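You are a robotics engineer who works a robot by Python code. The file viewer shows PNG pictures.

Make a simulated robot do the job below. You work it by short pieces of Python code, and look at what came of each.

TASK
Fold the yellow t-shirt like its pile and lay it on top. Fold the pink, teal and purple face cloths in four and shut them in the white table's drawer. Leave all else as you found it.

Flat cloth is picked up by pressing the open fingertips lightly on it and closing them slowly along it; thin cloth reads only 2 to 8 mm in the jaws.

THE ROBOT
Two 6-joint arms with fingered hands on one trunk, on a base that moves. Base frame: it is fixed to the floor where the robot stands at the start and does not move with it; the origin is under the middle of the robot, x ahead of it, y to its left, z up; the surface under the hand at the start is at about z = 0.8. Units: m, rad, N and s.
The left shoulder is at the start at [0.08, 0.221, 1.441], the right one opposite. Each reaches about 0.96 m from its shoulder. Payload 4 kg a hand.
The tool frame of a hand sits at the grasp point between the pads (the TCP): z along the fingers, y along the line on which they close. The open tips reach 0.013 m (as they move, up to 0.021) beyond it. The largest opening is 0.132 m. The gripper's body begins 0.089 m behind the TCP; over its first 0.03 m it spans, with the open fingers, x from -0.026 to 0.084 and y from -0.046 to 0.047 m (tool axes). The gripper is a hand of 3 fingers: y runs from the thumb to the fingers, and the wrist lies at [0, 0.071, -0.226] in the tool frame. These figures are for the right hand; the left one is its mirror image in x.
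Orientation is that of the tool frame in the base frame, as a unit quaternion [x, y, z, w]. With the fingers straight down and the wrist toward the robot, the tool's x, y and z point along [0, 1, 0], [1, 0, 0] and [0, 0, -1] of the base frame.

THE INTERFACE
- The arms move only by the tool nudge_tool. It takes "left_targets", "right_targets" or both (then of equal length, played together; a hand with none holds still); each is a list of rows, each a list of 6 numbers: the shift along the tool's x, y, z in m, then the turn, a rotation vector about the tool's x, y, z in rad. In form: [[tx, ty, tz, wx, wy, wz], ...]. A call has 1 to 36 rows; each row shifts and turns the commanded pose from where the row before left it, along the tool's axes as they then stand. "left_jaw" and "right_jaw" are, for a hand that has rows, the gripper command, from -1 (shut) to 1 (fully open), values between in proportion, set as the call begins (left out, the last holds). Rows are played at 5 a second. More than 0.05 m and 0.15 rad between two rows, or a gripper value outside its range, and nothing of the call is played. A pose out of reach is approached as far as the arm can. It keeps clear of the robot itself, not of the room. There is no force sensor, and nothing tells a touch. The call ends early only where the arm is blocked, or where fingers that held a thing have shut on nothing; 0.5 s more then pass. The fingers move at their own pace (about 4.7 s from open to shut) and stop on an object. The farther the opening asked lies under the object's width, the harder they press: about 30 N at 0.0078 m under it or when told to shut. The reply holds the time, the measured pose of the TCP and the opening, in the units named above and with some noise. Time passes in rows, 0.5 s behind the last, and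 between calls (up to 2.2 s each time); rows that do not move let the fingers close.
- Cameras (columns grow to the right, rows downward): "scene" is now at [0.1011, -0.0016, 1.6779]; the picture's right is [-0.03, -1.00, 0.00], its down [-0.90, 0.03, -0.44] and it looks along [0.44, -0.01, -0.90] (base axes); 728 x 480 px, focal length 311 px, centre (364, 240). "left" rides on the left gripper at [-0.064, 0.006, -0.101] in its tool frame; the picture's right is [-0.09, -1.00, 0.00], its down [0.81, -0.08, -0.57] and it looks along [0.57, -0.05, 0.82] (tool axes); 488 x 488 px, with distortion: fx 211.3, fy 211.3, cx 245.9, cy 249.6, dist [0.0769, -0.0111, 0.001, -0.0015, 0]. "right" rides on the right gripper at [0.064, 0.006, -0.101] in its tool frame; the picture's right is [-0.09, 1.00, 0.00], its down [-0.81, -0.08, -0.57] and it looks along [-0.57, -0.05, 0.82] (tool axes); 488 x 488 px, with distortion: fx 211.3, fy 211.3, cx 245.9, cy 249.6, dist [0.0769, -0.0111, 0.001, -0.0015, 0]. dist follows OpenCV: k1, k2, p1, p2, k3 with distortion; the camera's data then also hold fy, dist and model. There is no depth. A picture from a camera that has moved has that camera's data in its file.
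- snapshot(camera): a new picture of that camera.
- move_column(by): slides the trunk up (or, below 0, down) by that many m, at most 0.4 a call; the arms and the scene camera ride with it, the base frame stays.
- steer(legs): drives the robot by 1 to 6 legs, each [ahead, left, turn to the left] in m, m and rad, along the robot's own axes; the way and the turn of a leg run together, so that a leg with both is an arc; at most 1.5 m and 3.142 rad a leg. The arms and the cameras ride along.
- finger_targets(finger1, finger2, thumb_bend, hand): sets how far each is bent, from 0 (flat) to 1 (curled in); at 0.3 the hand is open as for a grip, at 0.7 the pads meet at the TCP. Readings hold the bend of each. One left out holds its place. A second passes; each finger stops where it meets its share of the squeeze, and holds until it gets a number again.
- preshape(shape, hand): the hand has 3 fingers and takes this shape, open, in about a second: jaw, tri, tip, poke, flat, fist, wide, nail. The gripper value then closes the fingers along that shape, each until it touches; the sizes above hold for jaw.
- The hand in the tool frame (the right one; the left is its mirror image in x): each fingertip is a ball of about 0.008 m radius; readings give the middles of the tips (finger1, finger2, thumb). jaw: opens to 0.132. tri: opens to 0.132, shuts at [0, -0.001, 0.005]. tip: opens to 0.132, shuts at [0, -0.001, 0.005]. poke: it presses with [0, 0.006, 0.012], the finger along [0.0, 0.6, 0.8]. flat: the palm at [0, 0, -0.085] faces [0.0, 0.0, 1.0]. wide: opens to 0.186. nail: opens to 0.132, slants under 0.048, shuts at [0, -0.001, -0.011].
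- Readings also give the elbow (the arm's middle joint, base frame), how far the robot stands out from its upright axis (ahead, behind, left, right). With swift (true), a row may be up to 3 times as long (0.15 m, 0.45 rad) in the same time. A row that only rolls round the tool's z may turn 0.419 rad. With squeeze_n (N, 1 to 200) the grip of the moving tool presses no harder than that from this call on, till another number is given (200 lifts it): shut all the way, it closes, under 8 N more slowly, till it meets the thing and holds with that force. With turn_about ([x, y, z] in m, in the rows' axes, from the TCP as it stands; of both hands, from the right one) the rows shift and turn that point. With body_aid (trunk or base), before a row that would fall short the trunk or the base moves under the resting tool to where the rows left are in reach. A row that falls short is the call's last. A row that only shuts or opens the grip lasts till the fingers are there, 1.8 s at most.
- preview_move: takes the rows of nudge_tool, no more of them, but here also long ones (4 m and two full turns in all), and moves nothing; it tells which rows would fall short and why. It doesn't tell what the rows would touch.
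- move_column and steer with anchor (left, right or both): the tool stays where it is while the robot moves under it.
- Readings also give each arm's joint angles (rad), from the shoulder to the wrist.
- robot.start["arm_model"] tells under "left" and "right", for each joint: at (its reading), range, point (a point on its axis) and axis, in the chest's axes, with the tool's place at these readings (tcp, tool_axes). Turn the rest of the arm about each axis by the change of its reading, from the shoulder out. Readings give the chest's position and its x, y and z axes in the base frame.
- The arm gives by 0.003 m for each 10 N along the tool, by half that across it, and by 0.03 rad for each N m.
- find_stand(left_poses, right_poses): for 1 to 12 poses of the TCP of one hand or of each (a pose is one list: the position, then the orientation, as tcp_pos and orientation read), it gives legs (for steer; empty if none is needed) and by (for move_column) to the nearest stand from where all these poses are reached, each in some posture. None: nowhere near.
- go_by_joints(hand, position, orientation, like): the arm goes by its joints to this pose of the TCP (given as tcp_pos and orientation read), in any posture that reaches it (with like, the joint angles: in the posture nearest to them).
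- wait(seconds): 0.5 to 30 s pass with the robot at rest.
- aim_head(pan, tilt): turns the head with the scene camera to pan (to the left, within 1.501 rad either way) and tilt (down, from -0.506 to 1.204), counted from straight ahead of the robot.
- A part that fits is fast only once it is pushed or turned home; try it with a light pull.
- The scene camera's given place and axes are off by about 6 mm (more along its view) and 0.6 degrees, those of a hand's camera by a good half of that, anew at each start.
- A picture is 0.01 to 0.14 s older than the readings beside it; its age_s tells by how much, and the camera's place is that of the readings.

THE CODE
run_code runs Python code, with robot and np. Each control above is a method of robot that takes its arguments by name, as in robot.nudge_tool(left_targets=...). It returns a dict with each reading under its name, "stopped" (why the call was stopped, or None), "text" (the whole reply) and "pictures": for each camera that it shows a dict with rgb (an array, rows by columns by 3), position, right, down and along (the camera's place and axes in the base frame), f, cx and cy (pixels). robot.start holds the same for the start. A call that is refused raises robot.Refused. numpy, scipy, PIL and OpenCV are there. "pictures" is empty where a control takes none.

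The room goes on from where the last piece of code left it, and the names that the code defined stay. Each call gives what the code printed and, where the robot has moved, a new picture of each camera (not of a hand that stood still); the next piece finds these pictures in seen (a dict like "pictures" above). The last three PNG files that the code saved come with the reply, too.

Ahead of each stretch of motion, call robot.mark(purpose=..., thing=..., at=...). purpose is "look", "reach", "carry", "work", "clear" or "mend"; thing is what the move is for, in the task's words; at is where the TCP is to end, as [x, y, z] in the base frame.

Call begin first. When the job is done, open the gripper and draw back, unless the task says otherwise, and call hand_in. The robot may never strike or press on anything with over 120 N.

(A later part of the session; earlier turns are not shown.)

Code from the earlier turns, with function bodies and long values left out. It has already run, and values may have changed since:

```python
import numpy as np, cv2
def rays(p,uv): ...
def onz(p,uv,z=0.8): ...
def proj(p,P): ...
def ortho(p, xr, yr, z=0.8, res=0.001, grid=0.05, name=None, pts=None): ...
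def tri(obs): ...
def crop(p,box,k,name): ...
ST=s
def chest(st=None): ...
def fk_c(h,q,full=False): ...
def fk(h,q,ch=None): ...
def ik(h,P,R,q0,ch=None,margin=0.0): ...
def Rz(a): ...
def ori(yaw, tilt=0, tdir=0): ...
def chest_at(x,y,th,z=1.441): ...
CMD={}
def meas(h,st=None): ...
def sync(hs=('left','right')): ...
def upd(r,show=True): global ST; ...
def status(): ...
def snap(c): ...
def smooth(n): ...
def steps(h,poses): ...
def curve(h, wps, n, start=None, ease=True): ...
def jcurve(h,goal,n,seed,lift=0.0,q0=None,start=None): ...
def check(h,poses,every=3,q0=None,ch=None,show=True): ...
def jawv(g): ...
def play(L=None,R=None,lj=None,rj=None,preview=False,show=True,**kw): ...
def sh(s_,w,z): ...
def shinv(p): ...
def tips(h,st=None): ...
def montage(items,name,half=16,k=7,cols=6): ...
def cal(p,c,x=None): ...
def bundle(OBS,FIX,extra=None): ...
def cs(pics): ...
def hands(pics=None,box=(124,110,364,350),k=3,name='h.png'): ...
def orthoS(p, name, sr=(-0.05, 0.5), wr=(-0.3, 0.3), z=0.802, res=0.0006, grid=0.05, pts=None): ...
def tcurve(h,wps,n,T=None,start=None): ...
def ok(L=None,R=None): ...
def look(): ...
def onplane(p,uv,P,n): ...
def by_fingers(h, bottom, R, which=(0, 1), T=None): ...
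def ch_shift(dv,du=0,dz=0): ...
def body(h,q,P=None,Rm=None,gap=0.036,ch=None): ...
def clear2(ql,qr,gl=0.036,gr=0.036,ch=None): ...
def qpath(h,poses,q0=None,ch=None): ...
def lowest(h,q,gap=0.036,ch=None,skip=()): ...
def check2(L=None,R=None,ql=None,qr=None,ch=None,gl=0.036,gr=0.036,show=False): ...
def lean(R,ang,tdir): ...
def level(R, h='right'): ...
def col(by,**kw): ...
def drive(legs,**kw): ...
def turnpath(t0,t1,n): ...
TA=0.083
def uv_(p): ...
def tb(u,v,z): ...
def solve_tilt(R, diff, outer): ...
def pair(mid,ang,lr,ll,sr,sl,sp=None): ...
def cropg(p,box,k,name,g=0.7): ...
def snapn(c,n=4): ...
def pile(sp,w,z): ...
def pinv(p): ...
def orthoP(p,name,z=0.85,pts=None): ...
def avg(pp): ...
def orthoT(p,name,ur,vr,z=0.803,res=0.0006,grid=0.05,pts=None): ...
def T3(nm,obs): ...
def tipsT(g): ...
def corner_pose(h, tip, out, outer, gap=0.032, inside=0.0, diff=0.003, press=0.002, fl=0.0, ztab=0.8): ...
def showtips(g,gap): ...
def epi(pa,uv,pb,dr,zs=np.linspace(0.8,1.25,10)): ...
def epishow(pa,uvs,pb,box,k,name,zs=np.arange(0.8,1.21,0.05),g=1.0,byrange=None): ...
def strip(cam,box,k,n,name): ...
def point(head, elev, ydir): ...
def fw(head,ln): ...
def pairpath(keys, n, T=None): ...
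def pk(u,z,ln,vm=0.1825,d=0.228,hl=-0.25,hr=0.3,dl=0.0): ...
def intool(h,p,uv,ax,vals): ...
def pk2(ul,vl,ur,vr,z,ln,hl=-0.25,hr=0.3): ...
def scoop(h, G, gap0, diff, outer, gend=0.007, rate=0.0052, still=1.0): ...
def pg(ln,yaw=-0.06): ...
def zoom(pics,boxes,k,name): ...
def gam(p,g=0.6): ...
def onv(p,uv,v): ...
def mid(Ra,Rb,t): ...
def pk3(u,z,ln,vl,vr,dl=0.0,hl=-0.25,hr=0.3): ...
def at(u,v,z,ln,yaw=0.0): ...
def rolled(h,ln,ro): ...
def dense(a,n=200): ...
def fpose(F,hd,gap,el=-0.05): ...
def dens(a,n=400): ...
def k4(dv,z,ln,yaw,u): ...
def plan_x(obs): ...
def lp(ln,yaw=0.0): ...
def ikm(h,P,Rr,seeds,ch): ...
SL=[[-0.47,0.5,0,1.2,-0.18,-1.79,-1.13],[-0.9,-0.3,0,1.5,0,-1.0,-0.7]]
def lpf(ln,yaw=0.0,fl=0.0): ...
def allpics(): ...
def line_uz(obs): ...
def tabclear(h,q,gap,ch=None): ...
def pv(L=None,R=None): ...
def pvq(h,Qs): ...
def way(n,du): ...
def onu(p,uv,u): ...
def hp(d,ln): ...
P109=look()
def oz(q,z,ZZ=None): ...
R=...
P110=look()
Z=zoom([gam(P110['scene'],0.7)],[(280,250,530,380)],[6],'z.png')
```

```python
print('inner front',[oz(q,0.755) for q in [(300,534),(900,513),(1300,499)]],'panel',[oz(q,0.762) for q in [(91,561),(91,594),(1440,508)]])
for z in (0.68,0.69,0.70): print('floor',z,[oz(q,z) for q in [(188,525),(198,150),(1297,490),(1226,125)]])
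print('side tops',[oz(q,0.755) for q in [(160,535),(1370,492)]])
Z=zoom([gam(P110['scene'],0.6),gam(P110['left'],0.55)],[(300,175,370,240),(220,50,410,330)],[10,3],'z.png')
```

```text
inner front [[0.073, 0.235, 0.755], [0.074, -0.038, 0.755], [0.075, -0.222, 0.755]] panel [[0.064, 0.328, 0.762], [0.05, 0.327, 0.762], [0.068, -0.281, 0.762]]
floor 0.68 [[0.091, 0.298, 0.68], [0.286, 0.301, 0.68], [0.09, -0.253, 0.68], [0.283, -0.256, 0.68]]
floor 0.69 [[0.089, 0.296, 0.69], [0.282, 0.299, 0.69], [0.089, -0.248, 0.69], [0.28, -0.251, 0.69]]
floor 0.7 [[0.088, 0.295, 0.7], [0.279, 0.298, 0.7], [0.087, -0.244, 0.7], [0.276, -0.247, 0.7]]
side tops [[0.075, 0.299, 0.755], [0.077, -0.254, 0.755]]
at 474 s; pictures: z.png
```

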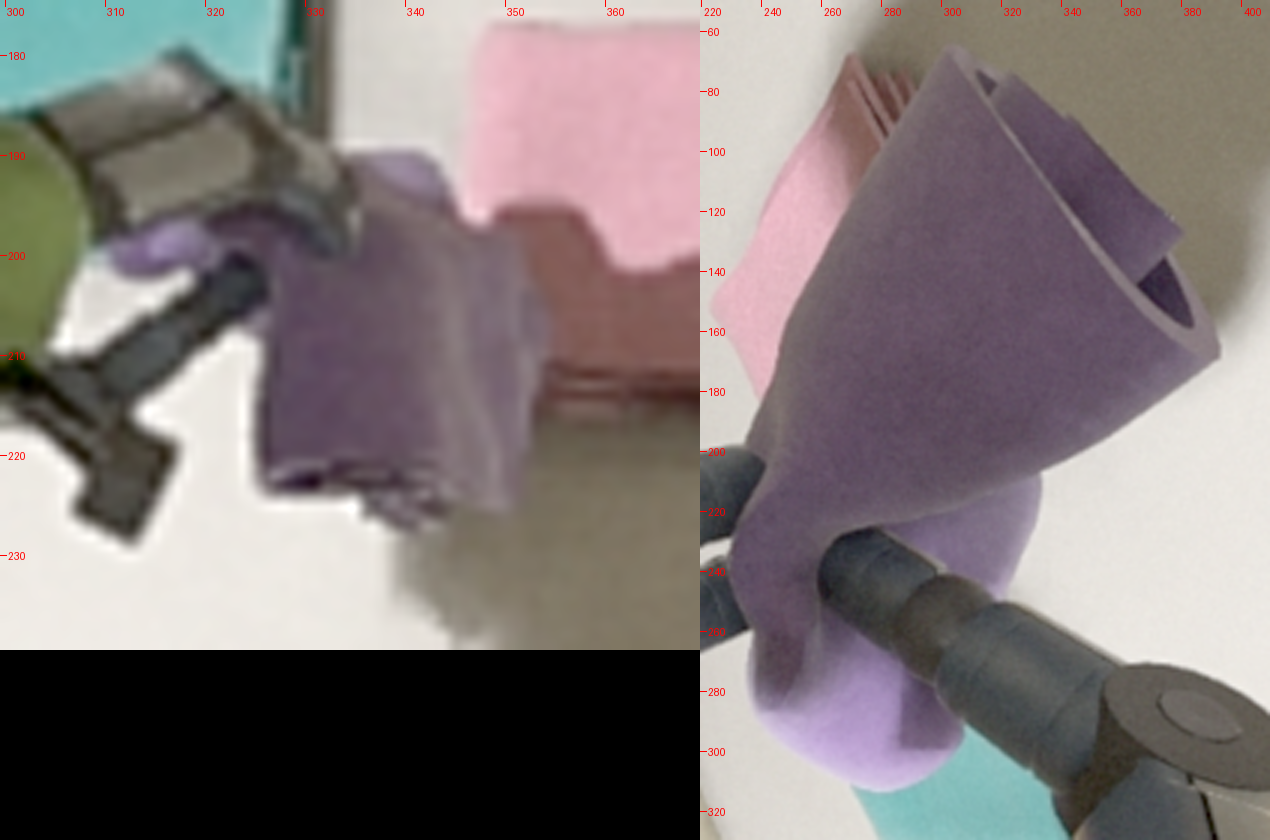

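```python
p_,R_=meas('left')
for nm,ob in [('spine near',[Z(262,488),Z(1219,350)]),('near edge',[Z(425,464),Z(957,48)])]:
    X=T3(nm,ob);print('   rel',np.round(uv_(X)-uv_(p_),3),'tool',np.round(R_.T@(X-p_),3))
for z in (0.93,0.88,0.84): print(z,[np.round(np.array(oz(q,z))-uv_(p_),3).tolist() for q in [(415,527),(515,510),(548,330),(430,160),(112,255)]])
print(uv_(p_))
```

```text
spine near [0.325 0.231 0.945] [[-0.2, 0.4], [-4.2, 0.2]]
   rel [-0.062  0.003 -0.019] tool [-0.045 -0.041 -0.022]
near edge [0.327 0.189 0.956] [[0.0, -0.5], [3.8, -3.1]]
   rel [-0.06  -0.039 -0.008] tool [-0.071 -0.012 -0.001]
0.93 [[-0.065, -0.035, -0.034], [-0.061, -0.061, -0.034], [-0.007, -0.07, -0.034], [0.048, -0.039, -0.034], [0.02, 0.046, -0.034]]
0.88 [[-0.038, -0.032, -0.084], [-0.034, -0.059, -0.084], [0.024, -0.069, -0.084], [0.083, -0.036, -0.084], [0.053, 0.055, -0.084]]
0.84 [[-0.017, -0.029, -0.124], [-0.012, -0.058, -0.124], [0.049, -0.069, -0.124], [0.111, -0.034, -0.124], [0.079, 0.062, -0.124]]
[0.387 0.228 0.964]
at 474 s; pictures: none, as the robot has not moved
```

```python
sync(('left',))
ZF=0.687
def laykeys(vf,u=0.170):
    return [(tb(u,vf-0.072,0.893),lp(0.72,0.08)),(tb(u,vf-0.078,0.825),lp(0.70,0.03)),(tb(u,vf-0.058,0.782),lp(0.68)),(tb(u,vf-0.027,0.742),lp(0.66)),(tb(u,vf,ZF+0.028),lp(0.65))]
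K=laykeys(-0.098)
c0=CMD['left']
L1=tcurve('left',[(tb(0.27,0.08,0.962),mid(c0[1],K[0][1],0.4)),(tb(0.178,-0.09,0.94),mid(c0[1],K[0][1],0.8)),K[0]],20,T=[0.38,0.76,1])
L2=curve('left',K[1:],13,start=L1[-1])
check2(L1+L2,None,gl=0.013,gr=0.0,show=True)
pv(L1+L2,None)
```

```text
left err 0.1mm@10 dq 0.09 margin 0.00(j5) low (0.694, 'tip') umax 0.409 vmin -0.199 top 0.00 end [-1.01, 0.26, 0.0, 1.12, -0.02, -1.42, -0.56]
clearance (0.092, 'cam', 'finger') @ 32
0 [-0.11  0.05  0.    2.04  0.16 -1.92 -0.7 ] [-1.8  -0.62  0.    1.84 -0.13 -1.25  1.84] (0.23, 'upper', 'wrist')
3 [-0.26 -0.    0.    2.11  0.13 -1.95 -0.65] [-1.8  -0.62  0.    1.84 -0.13 -1.25  1.84] (0.222, 'upper', 'wrist')
6 [-0.49 -0.02  0.    2.15  0.08 -1.98 -0.56] [-1.8  -0.62  0.    1.84 -0.13 -1.25  1.84] (0.215, 'fore', 'wrist')
9 [-0.73  0.02  0.    2.1   0.04 -2.01 -0.44] [-1.8  -0.62  0.    1.84 -0.13 -1.25  1.84] (0.194, 'fore', 'wrist')
12 [-0.95  0.11  0.    1.96  0.02 -2.   -0.36] [-1.8  -0.62  0.    1.84 -0.13 -1.25  1.84] (0.134, 'cam', 'fore')
15 [-1.04  0.25  0.    1.73  0.01 -1.93 -0.37] [-1.8  -0.62  0.    1.84 -0.13 -1.25  1.84] (0.102, 'cam', 'fore')
18 [-1.08  0.35  0.    1.5   0.01 -1.83 -0.4 ] [-1.8  -0.62  0.    1.84 -0.13 -1.25  1.84] (0.093, 'cam', 'fore')
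21 [-1.08  0.36  0.    1.44  0.01 -1.78 -0.41] [-1.8  -0.62  0.    1.84 -0.13 -1.25  1.84] (0.096, 'cam', 'fore')
24 [-1.08  0.38  0.    1.25  0.   -1.63 -0.46] [-1.8  -0.62  0.    1.84 -0.13 -1.25  1.84] (0.115, 'fore', 'wrist')
27 [-1.05  0.33  0.    1.16 -0.01 -1.52 -0.51] [-1.8  -0.62  0.    1.84 -0.13 -1.25  1.84] (0.108, 'fore', 'wrist')
30 [-1.02  0.27  0.    1.13 -0.02 -1.44 -0.55] [-1.8  -0.62  0.    1.84 -0.13 -1.25  1.84] (0.101, 'cam', 'finger')
['every row is in reach']
at 474 s; pictures: scene
```

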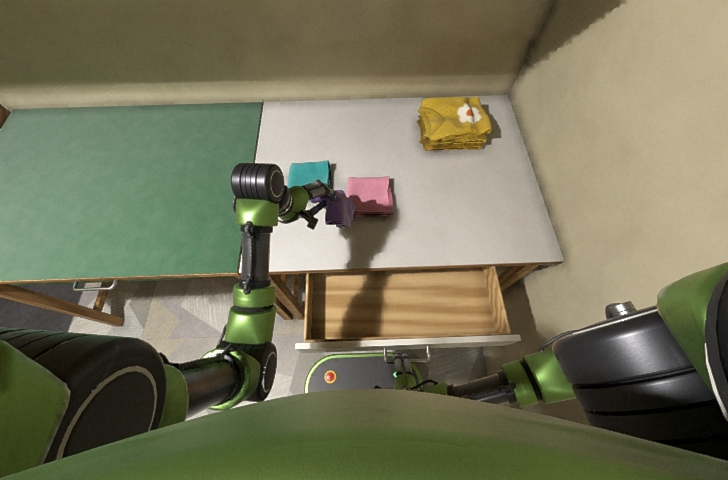

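```python
L1=tcurve('left',[(tb(0.275,0.11,0.96),mid(c0[1],K[0][1],0.2)),(tb(0.18,-0.07,0.935),mid(c0[1],K[0][1],0.68)),K[0]],20,T=[0.33,0.72,1])
check2(L1,None,gl=0.013,gr=0.0);pv(L1,None)
robot.mark(purpose='carry',thing='purple face cloth',at=K[-1][0].tolist())
r=play(L1,None)
P111=look()
Z=zoom([gam(P111['scene'],0.7),gam(P111['left'],0.7)],[(400,250,540,360),(150,30,450,330)],[6,2],'z.png')
```

```text
left err 0.0mm@10 dq 0.09 margin 0.05(j5) low (0.872, 'tip') umax 0.408 vmin -0.193 top 0.00 end [-1.08, 0.35, 0.0, 1.49, 0.01, -1.82, -0.4]
clearance (0.093, 'cam', 'fore') @ 17
['every row is in reach']
left p [ 0.1844 -0.1564  0.8928] dp(mm) [ 0.9 -1.1 -0.2] drot [-0.002  0.003  0.005] gap 0.0137 q [-1.09, 0.35, 0.0, 1.5, 0.01, -1.82, -0.39]
right p [0.0151 0.0479 0.7054] dp(mm) [ 3.5 -0.2 -3. ] drot [ 0.001 -0.005 -0.004] gap 0.0 q [-1.8, -0.62, 0.0, 1.84, -0.13, -1.25, 1.84]
t 478.9 base [-0.167, 0.1377, 0.079] chest z 1.3927
at 479 s; pictures: scene, left, z.png
```

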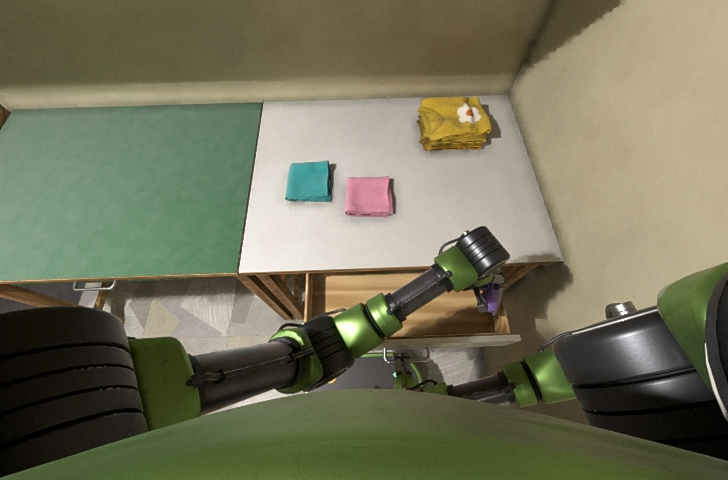

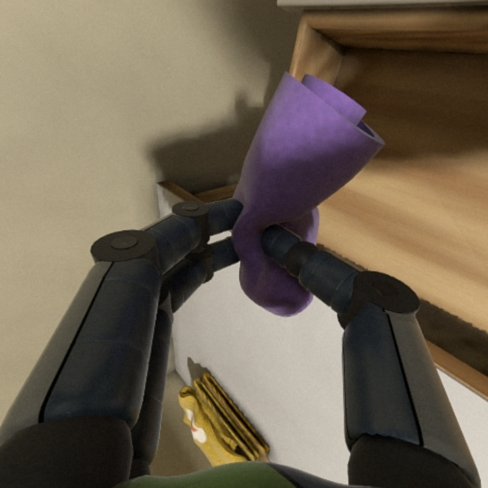

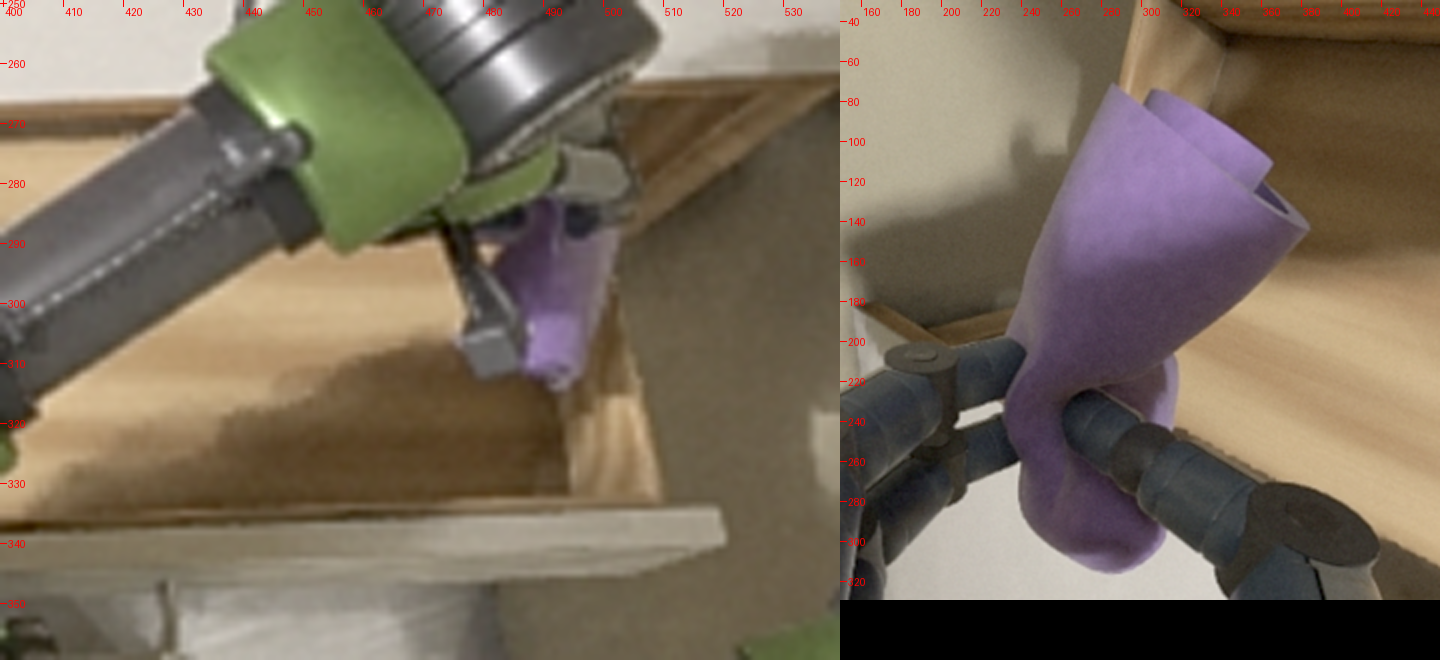

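```python
def line_vz(obs):
    A=np.zeros((2,2));b=np.zeros(2)
    for p,uv in obs:
        d=Rz(-TA)@rays(p,np.array(uv))[0];o=Rz(-TA)@np.array(p['position']);e=d[[1,2]]/np.linalg.norm(d[[1,2]]);M=np.eye(2)-np.outer(e,e);A+=M;b+=M@o[[1,2]]
    return np.linalg.solve(A,b).round(4)
Z=zoom([gam(P111['scene'],0.7),gam(P111['left'],0.6)],[(470,300,530,350),(270,0,400,100)],[10,6],'z.png')
print([oz(q,z,lambda x,y:(P111['scene'],(x,y))) for q,z in [((501,290),0.87),((501,290),0.77),((496.5,312),0.77)]])
```

```text
[[0.161, -0.209, 0.87], [0.19, -0.255, 0.77], [0.128, -0.229, 0.77]]
at 479 s; pictures: z.png
```

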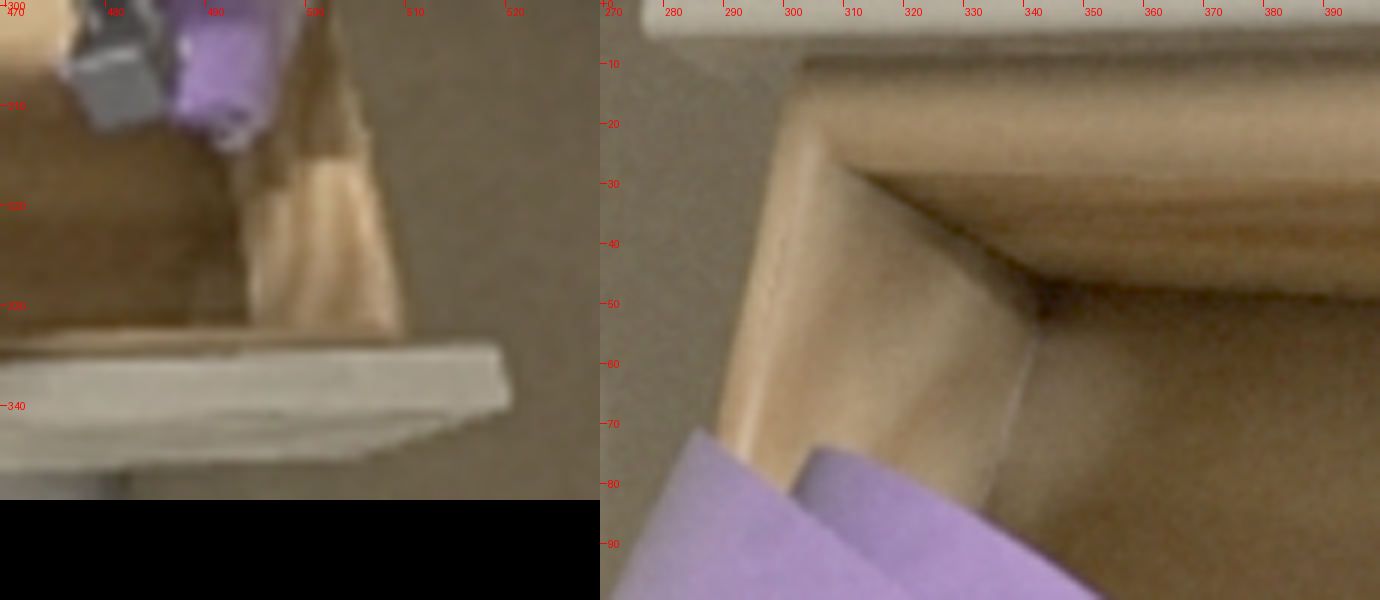

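```python
def onvv(p,uv,v):
    d=Rz(-TA)@rays(p,np.array(uv))[0];o=Rz(-TA)@np.array(p['position']);return (o+d*(v-o[1])/d[1]).round(4)
print(uv_(np.array(P111['left']['position'])))
print('junction',line_vz([Z(250,290),Z(1015,410)]),'top outer',line_vz([Z(392,280),Z(765,200)]))
for v in (-0.246,-0.25,-0.254): print(v,onvv(*Z(840,168),v),onvv(*Z(1042,297),v),onvv(*Z(1015,410),v))
T3('panel corner',[Z(497,345),Z(645,35)])
```

```text
[ 0.106 -0.117  0.973]
junction [-0.2865  0.5954] top outer [-0.2589  0.757 ]
-0.246 [ 0.0718 -0.246   0.761 ] [ 0.0733 -0.246   0.6894] [ 0.0864 -0.246   0.6854]
-0.25 [ 0.0708 -0.25    0.7544] [ 0.0723 -0.25    0.6807] [ 0.0858 -0.25    0.6765]
-0.254 [ 0.0697 -0.254   0.7479] [ 0.0713 -0.254   0.6719] [ 0.0851 -0.254   0.6676]
panel corner [ 0.065 -0.273  0.774] [[-0.6, 0.6], [-2.7, 2.1]]
at 479 s; pictures: none, as the robot has not moved
```

```python
K=laykeys(-0.098,u=0.168)
L2=curve('left',K[1:],15)
pv(L2,None)
r=play(L2,None)
P112=look()
Z=zoom([gam(P112['scene'],0.7),gam(P112['left'],0.7)],[(400,250,540,360),(50,0,450,330)],[6,2],'z.png')
```

```text
['every row is in reach']
left p [ 0.1764 -0.0846  0.7162] dp(mm) [ 0.9 -0.9  1.2] drot [-0.004 -0.001  0.004] gap 0.0137 q [-1.02, 0.24, 0.0, 1.15, -0.02, -1.43, -0.54]
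right p [0.015  0.0478 0.7054] dp(mm) [ 3.4 -0.3 -3. ] drot [ 0.001 -0.005 -0.004] gap 0.0 q [-1.8, -0.62, 0.0, 1.84, -0.13, -1.25, 1.84]
t 483.2 base [-0.167, 0.1377, 0.079] chest z 1.3927
at 483 s; pictures: scene, left, z.png
```

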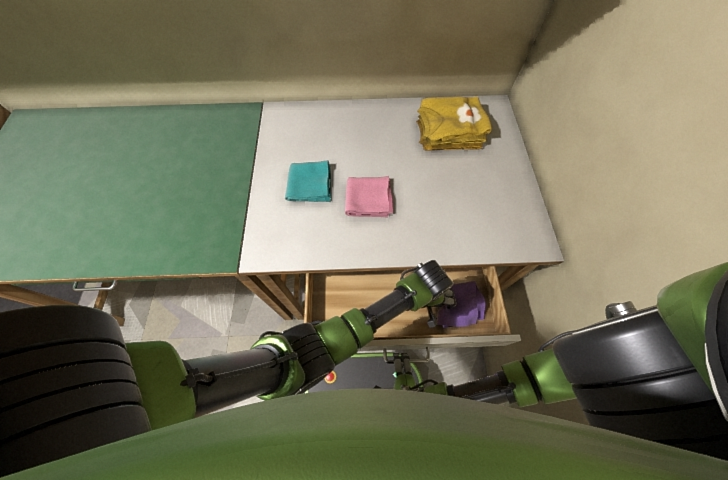

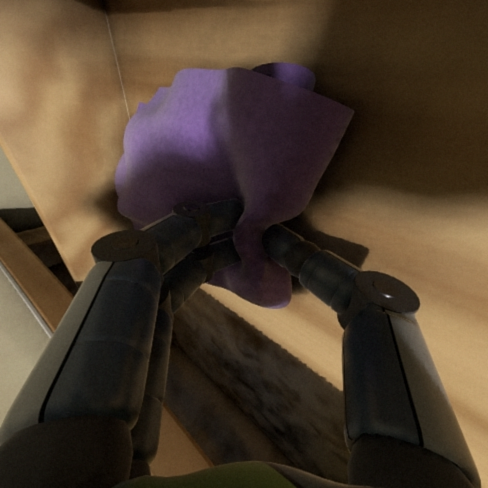

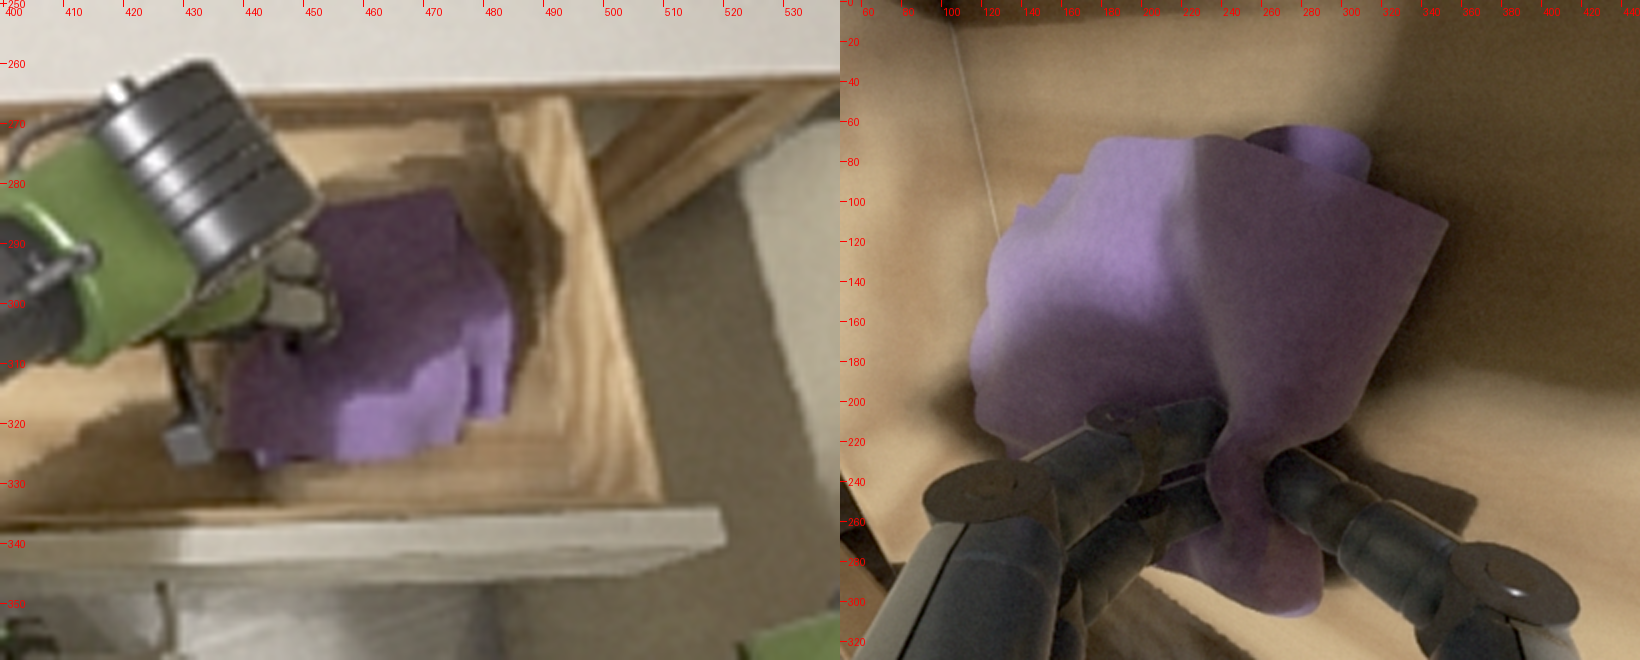

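```python
orthoT(P112['scene'],'o.png',(0.05,0.30),(-0.28,0.02),z=0.705,res=0.0003)
Z=zoom([gam(P112['left'],0.5)],[(90,40,380,320)],[4],'z.png')
print(np.round([uv_(t) for t in tips('left')],4))
```

```text
[[ 0.157 -0.11   0.719]
 [ 0.181 -0.108  0.717]
 [ 0.168 -0.089  0.708]]
at 483 s; pictures: o.png, z.png
```

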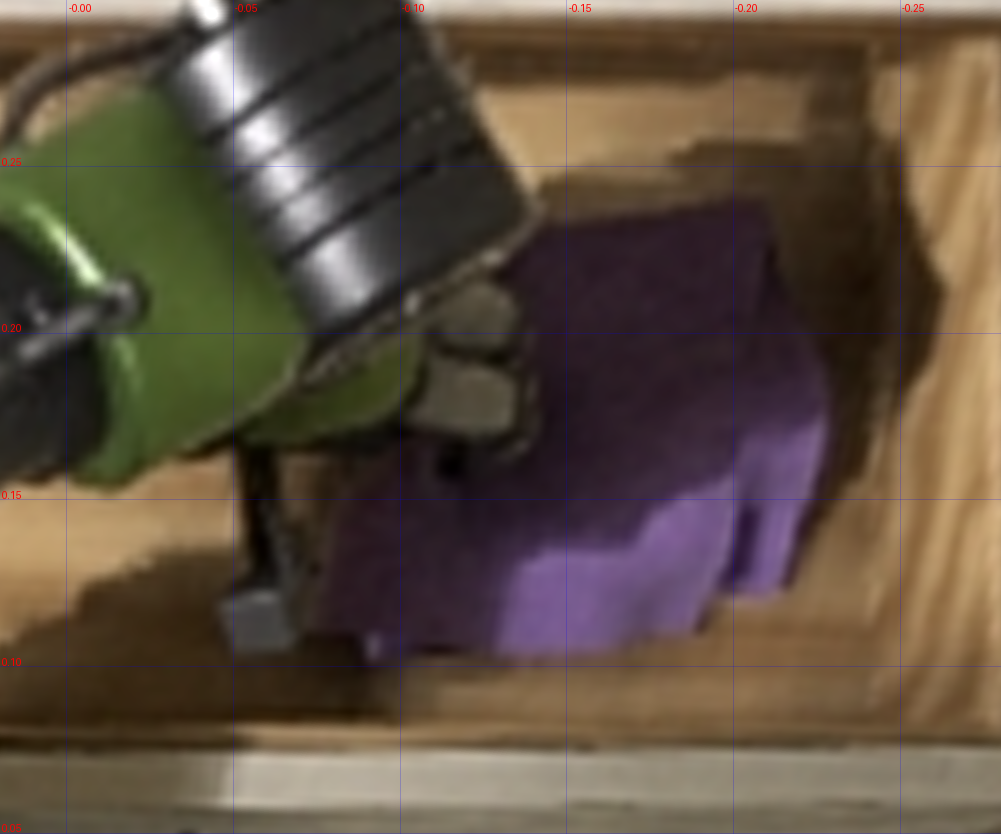

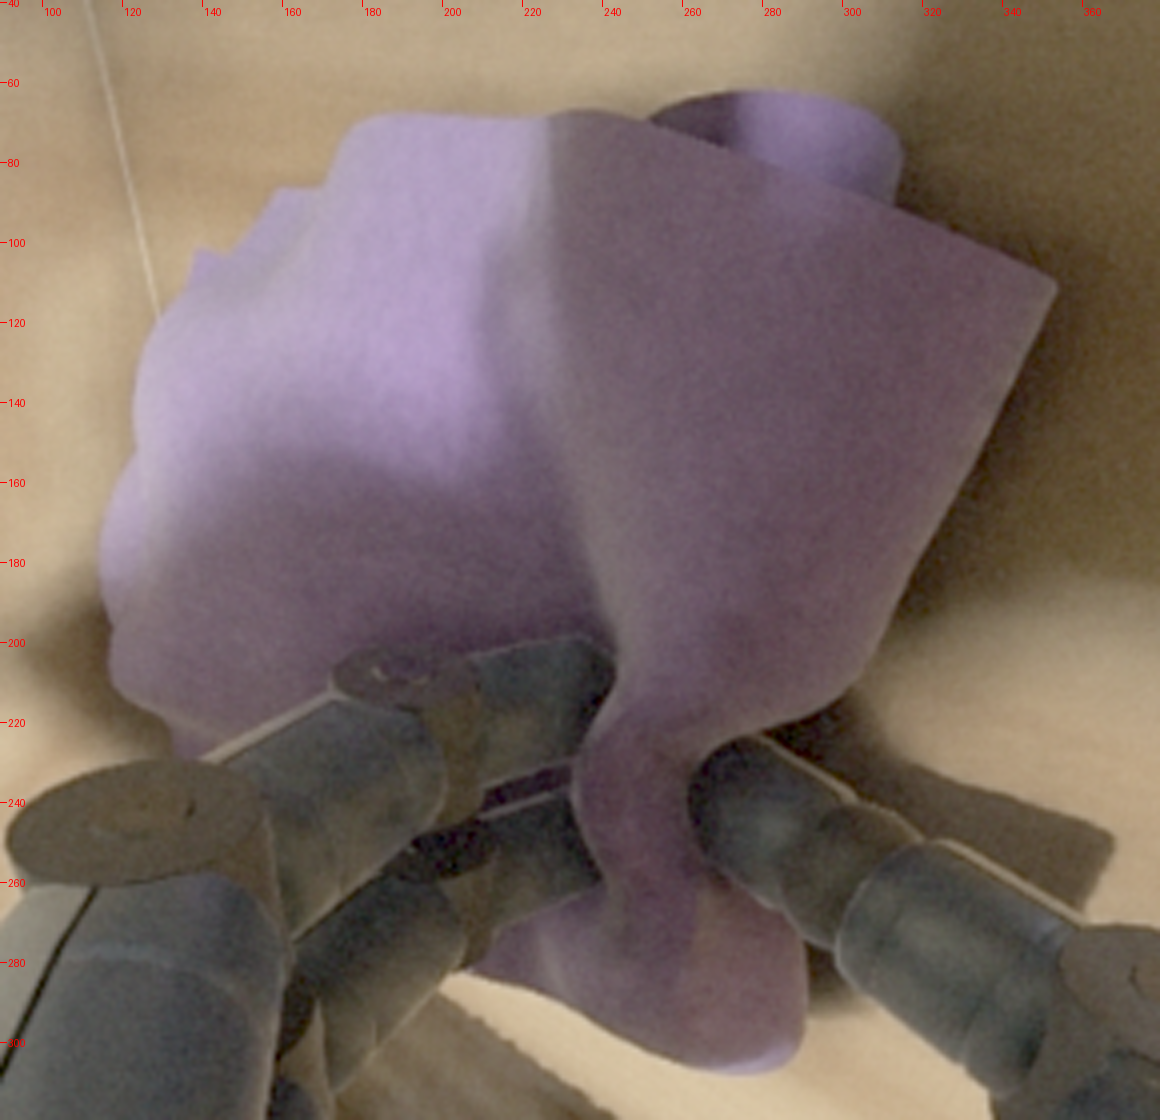

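```python
def relkeys(vf,u,z=0.715): return [(tb(u,vf+0.004,z+0.007),lp(0.65)),(tb(u,vf+0.03,z+0.02),lp(0.62)),(tb(u,vf+0.06,z+0.075),lp(0.55))]
L=curve('left',[(tb(0.168,-0.083,0.715),lp(0.65))],4)
r=play(L,None,show=False)
KR=relkeys(-0.083,0.168)
L=tcurve('left',KR,11,T=[0.4,0.7,1])
pv(L,None)
robot.mark(purpose='clear',thing='purple face cloth',at=KR[-1][0].tolist())
r=play(L,None,lj=0.04)
P113=look()
orthoT(P113['scene'],'o.png',(0.05,0.30),(-0.28,0.02),z=0.70,res=0.0003)
Z=zoom([gam(P113['left'],0.6)],[(60,20,380,320)],[3],'z.png')
```

```text
['every row is in reach']
left p [ 0.1698 -0.0096  0.79  ] dp(mm) [ 0.5 -0.6  0. ] drot [ 0.001  0.001 -0.   ] gap 0.04 q [-0.95, 0.08, 0.0, 1.59, -0.09, -1.79, -0.63]
right p [0.0149 0.0478 0.7054] dp(mm) [ 3.3 -0.3 -3. ] drot [ 0.001 -0.005 -0.004] gap 0.0 q [-1.8, -0.62, 0.0, 1.84, -0.13, -1.25, 1.84]
t 487.8 base [-0.167, 0.1377, 0.079] chest z 1.3927
at 488 s; pictures: scene, left, o.png, z.png
```

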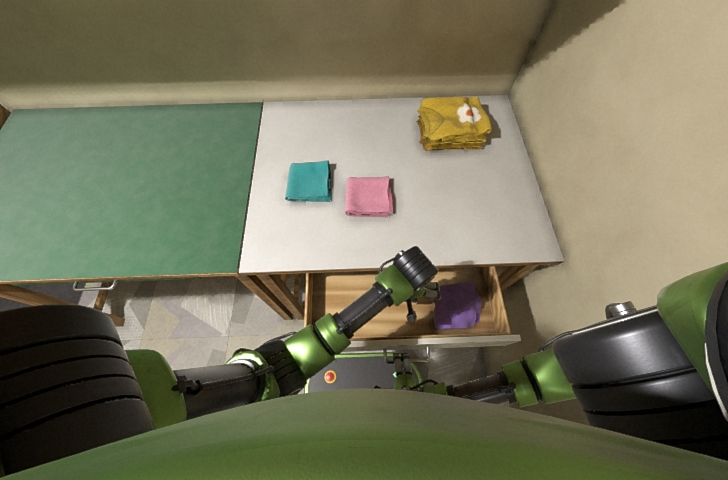

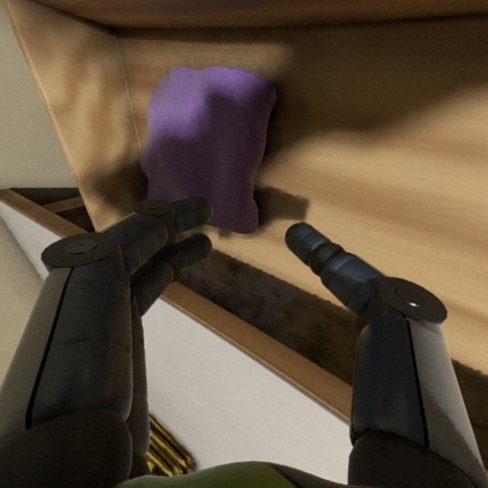

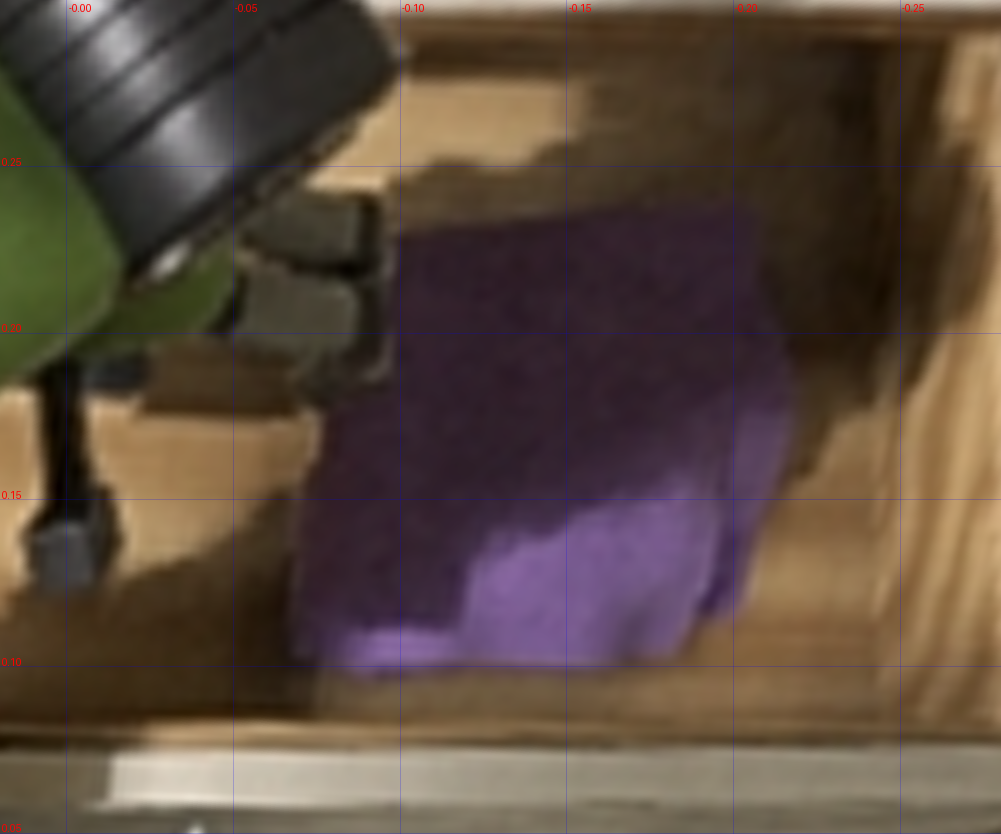

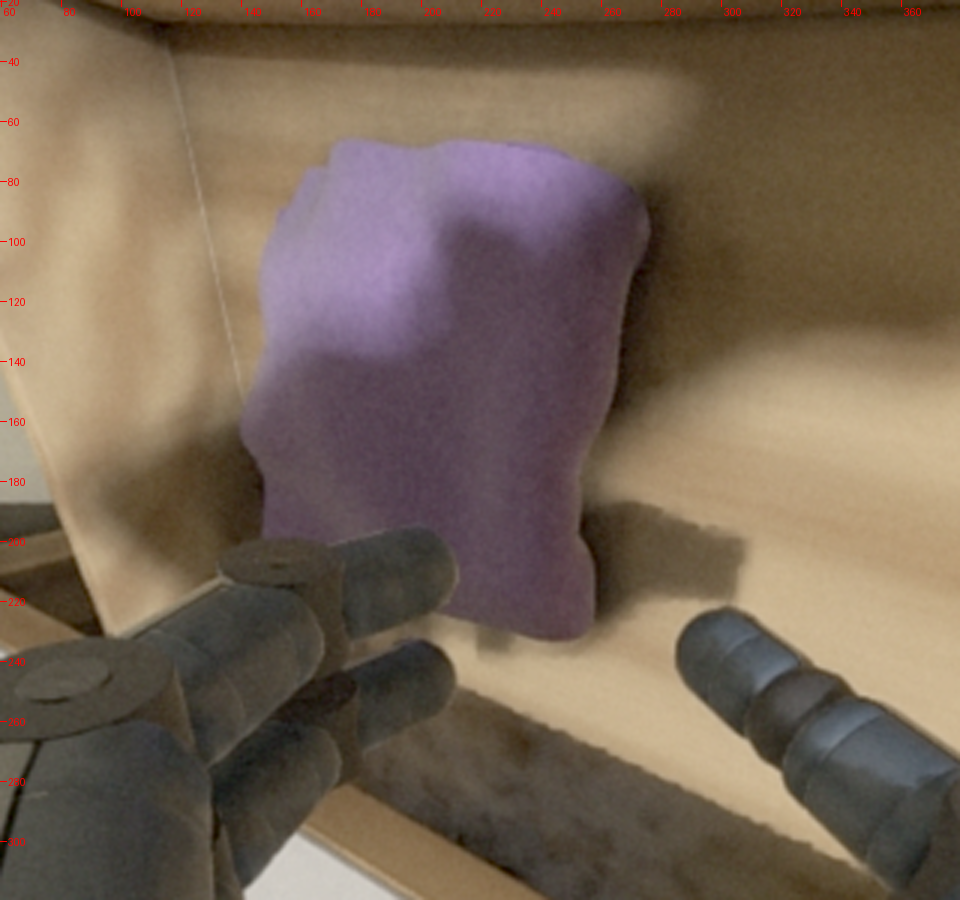

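```python
def avg(c,n=6):
    ps=[cal(snap(c),c) for _ in range(n)];p=dict(ps[-1]);p['rgb']=np.mean([q['rgb'].astype(float) for q in ps],0);return p
def enh(p,box,lo=None,hi=None,g=0.7):
    x0,y0,x1,y1=box;a=np.array(p['rgb'],float);s=a[y0:y1,x0:x1];lo=np.percentile(s,0.5) if lo is None else lo;hi=np.percentile(s,99.5) if hi is None else hi
    return {**p,'rgb':(255*np.clip((a-lo)/(hi-lo),0,1)**g).astype(np.uint8)}
As,Al=avg('scene'),avg('left')
bs,bl=(425,275,495,335),(125,50,295,245)
Z=zoom([enh(As,bs),enh(Al,bl)],[bs,bl],[12,4],'z.png')
```

```text
at 488 s; pictures: z.png
```

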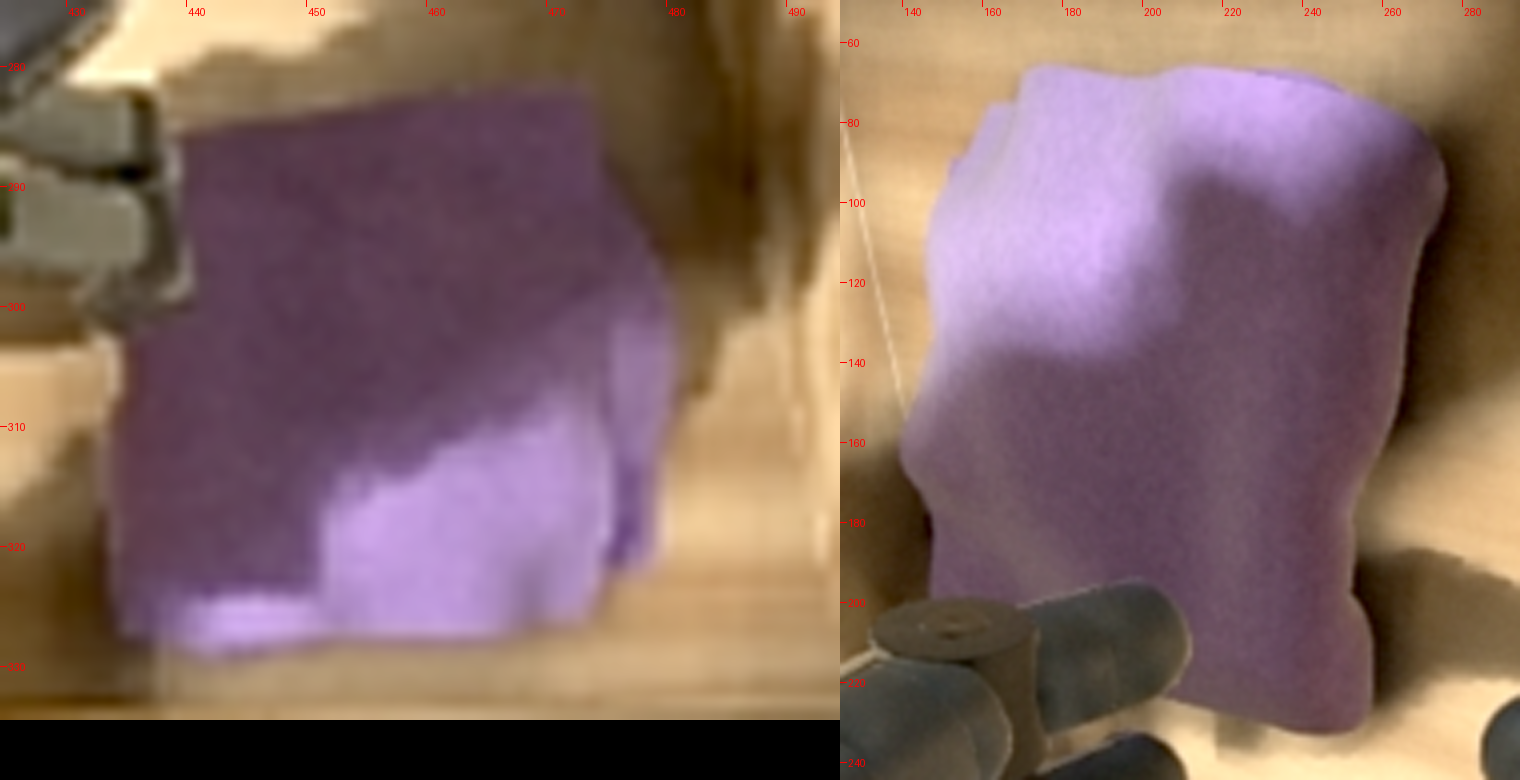

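```python
As['rgb']=As['rgb'].astype(np.uint8)
orthoT(As,'o.png',(0.38,0.68),(0.0,0.43),z=0.81,res=0.0003)
```

```text
at 488 s; pictures: o.png
```

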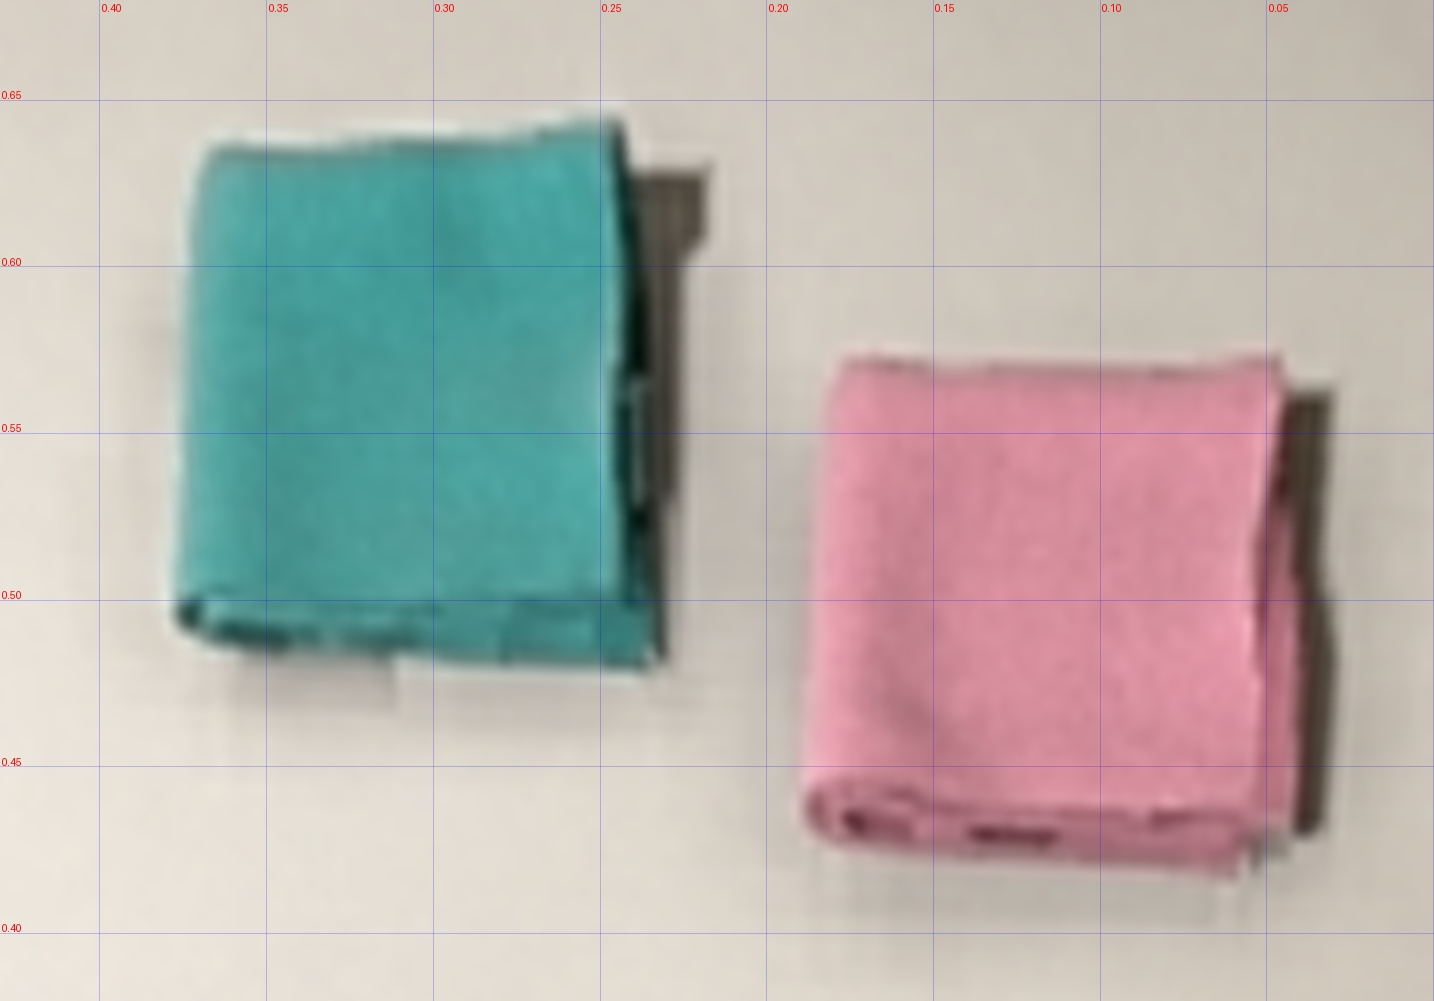

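```python
sync(('left',))
for fl in (0.0,0.06,0.12,0.18):
    GL=corner_pose('left',(0.558,0.374),np.pi/2-0.045,'thumb',gap=0.04,inside=-0.012,diff=0.016,press=0.001,fl=fl)
    rows=scoop('left',GL,0.04,0.015,'thumb',gend=0.014)
    print(fl,ikm('left',*GL,SL,None),ikm('left',*rows[-1],SL,None))
```

```text
0.0 ([-0.01, 0.88, 0.0, 0.42, -0.38, -1.31, -1.5], np.float64(0.0)) ([0.05, 0.97, 0.0, 0.21, -0.17, -1.17, -1.6], np.float64(0.002))
0.06 ([0.0, 0.76, 0.0, 0.65, -0.36, -1.35, -1.53], np.float64(0.0)) ([0.06, 0.8, 0.0, 0.54, -0.13, -1.27, -1.64], np.float64(0.0))
0.12 ([0.01, 0.68, 0.0, 0.78, -0.34, -1.35, -1.54], np.float64(0.0)) ([0.08, 0.72, 0.0, 0.68, -0.09, -1.28, -1.66], np.float64(0.0))
0.18 ([0.02, 0.62, 0.0, 0.89, -0.32, -1.33, -1.55], np.float64(0.0)) ([0.09, 0.66, 0.0, 0.78, -0.04, -1.25, -1.69], np.float64(0.0))
at 488 s; pictures: none, as the robot has not moved
```

```python
GL=corner_pose('left',(0.558,0.374),np.pi/2-0.045,'thumb',gap=0.04,inside=-0.013,diff=0.016,press=0.001,fl=0.06)
c0=CMD['left']
keys=[(tb(0.185,0.05,0.858),lp(0.68,0.1)),(tb(0.34,0.235,0.90),lp(0.66,0.15)),(tb(0.525,0.355,0.885),mid(lp(0.66,0.15),GL[1],0.85)),(GL[0]+[0,0.003,0.024],GL[1]),GL]
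L=tcurve('left',keys,26,T=[0.17,0.43,0.72,0.87,1])
check2(L,None,gl=0.04,gr=0.0);pv(L,None)
Q,E=qpath('left',L,np.array(ST['left_joint angles']),None);print([tabclear('left',q,0.04)[0] for q in Q])
print(np.linalg.norm(steps('left',L)[:,:3],axis=1).round(3))
```

```text
left err 0.0mm@8 dq 0.13 margin 0.02(j5) low (0.767, 'tip') umax 0.601 vmin -0.056 top 1.18 end [0.0, 0.76, 0.0, 0.65, -0.36, -1.35, -1.53]
clearance (0.124, 'cam', 'finger') @ 0
['every row is in reach']
[0.067, 0.068, 0.07, 0.075, 0.074, 0.072, 0.064, 0.058, 0.062, 0.068, 0.071, 0.071, 0.071, 0.07, 0.069, 0.067, 0.065, 0.062, 0.054, 0.041, 0.028, 0.018, 0.009, 0.003, -0.001, -0.002]
[0.004 0.013 0.022 0.027 0.026 0.028 0.037 0.044 0.047 0.047 0.042 0.037
 0.039 0.04  0.038 0.034 0.028 0.02  0.016 0.018 0.016 0.01  0.009 0.006
 0.004 0.001]
at 488 s; pictures: scene
```

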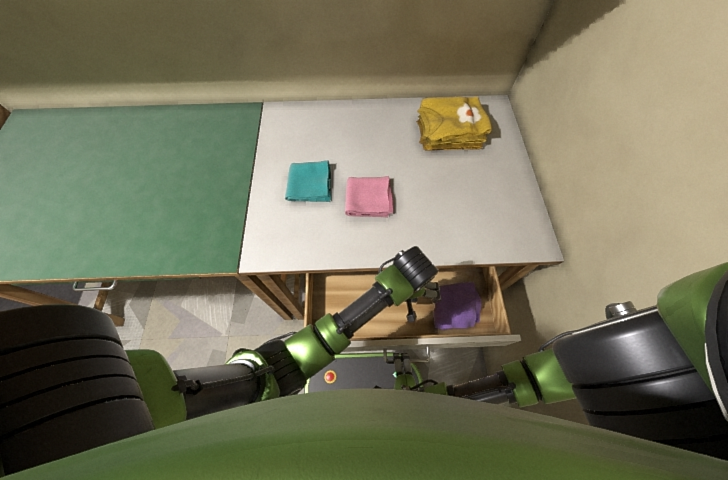

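```python
L=tcurve('left',keys,28,T=[0.16,0.44,0.74,0.88,1])
robot.mark(purpose='reach',thing='teal face cloth',at=GL[0].tolist())
r=play(L,None)
P114=look()
print(np.round([uv_(t) for t in tips('left')],4))
Z=zoom([gam(P114['left'],0.7),gam(P114['scene'],0.8)],[(100,20,380,330),(420,270,500,340)],[3,9],'z.png')
```

```text
left p [0.5252 0.4092 0.8237] dp(mm) [0.4 3.2 3.2] drot [ 0.004 -0.004  0.002] gap 0.04 q [0.0, 0.73, 0.0, 0.73, -0.36, -1.39, -1.55]
right p [0.0147 0.0479 0.7054] dp(mm) [ 3.1 -0.2 -3. ] drot [ 0.001 -0.005 -0.004] gap 0.0 q [-1.8, -0.62, 0.0, 1.83, -0.13, -1.25, 1.85]
t 493.6 base [-0.167, 0.1378, 0.079] chest z 1.3928
[[0.544 0.337 0.828]
 [0.567 0.335 0.829]
 [0.559 0.39  0.81 ]]
at 494 s; pictures: scene, left, z.png
```

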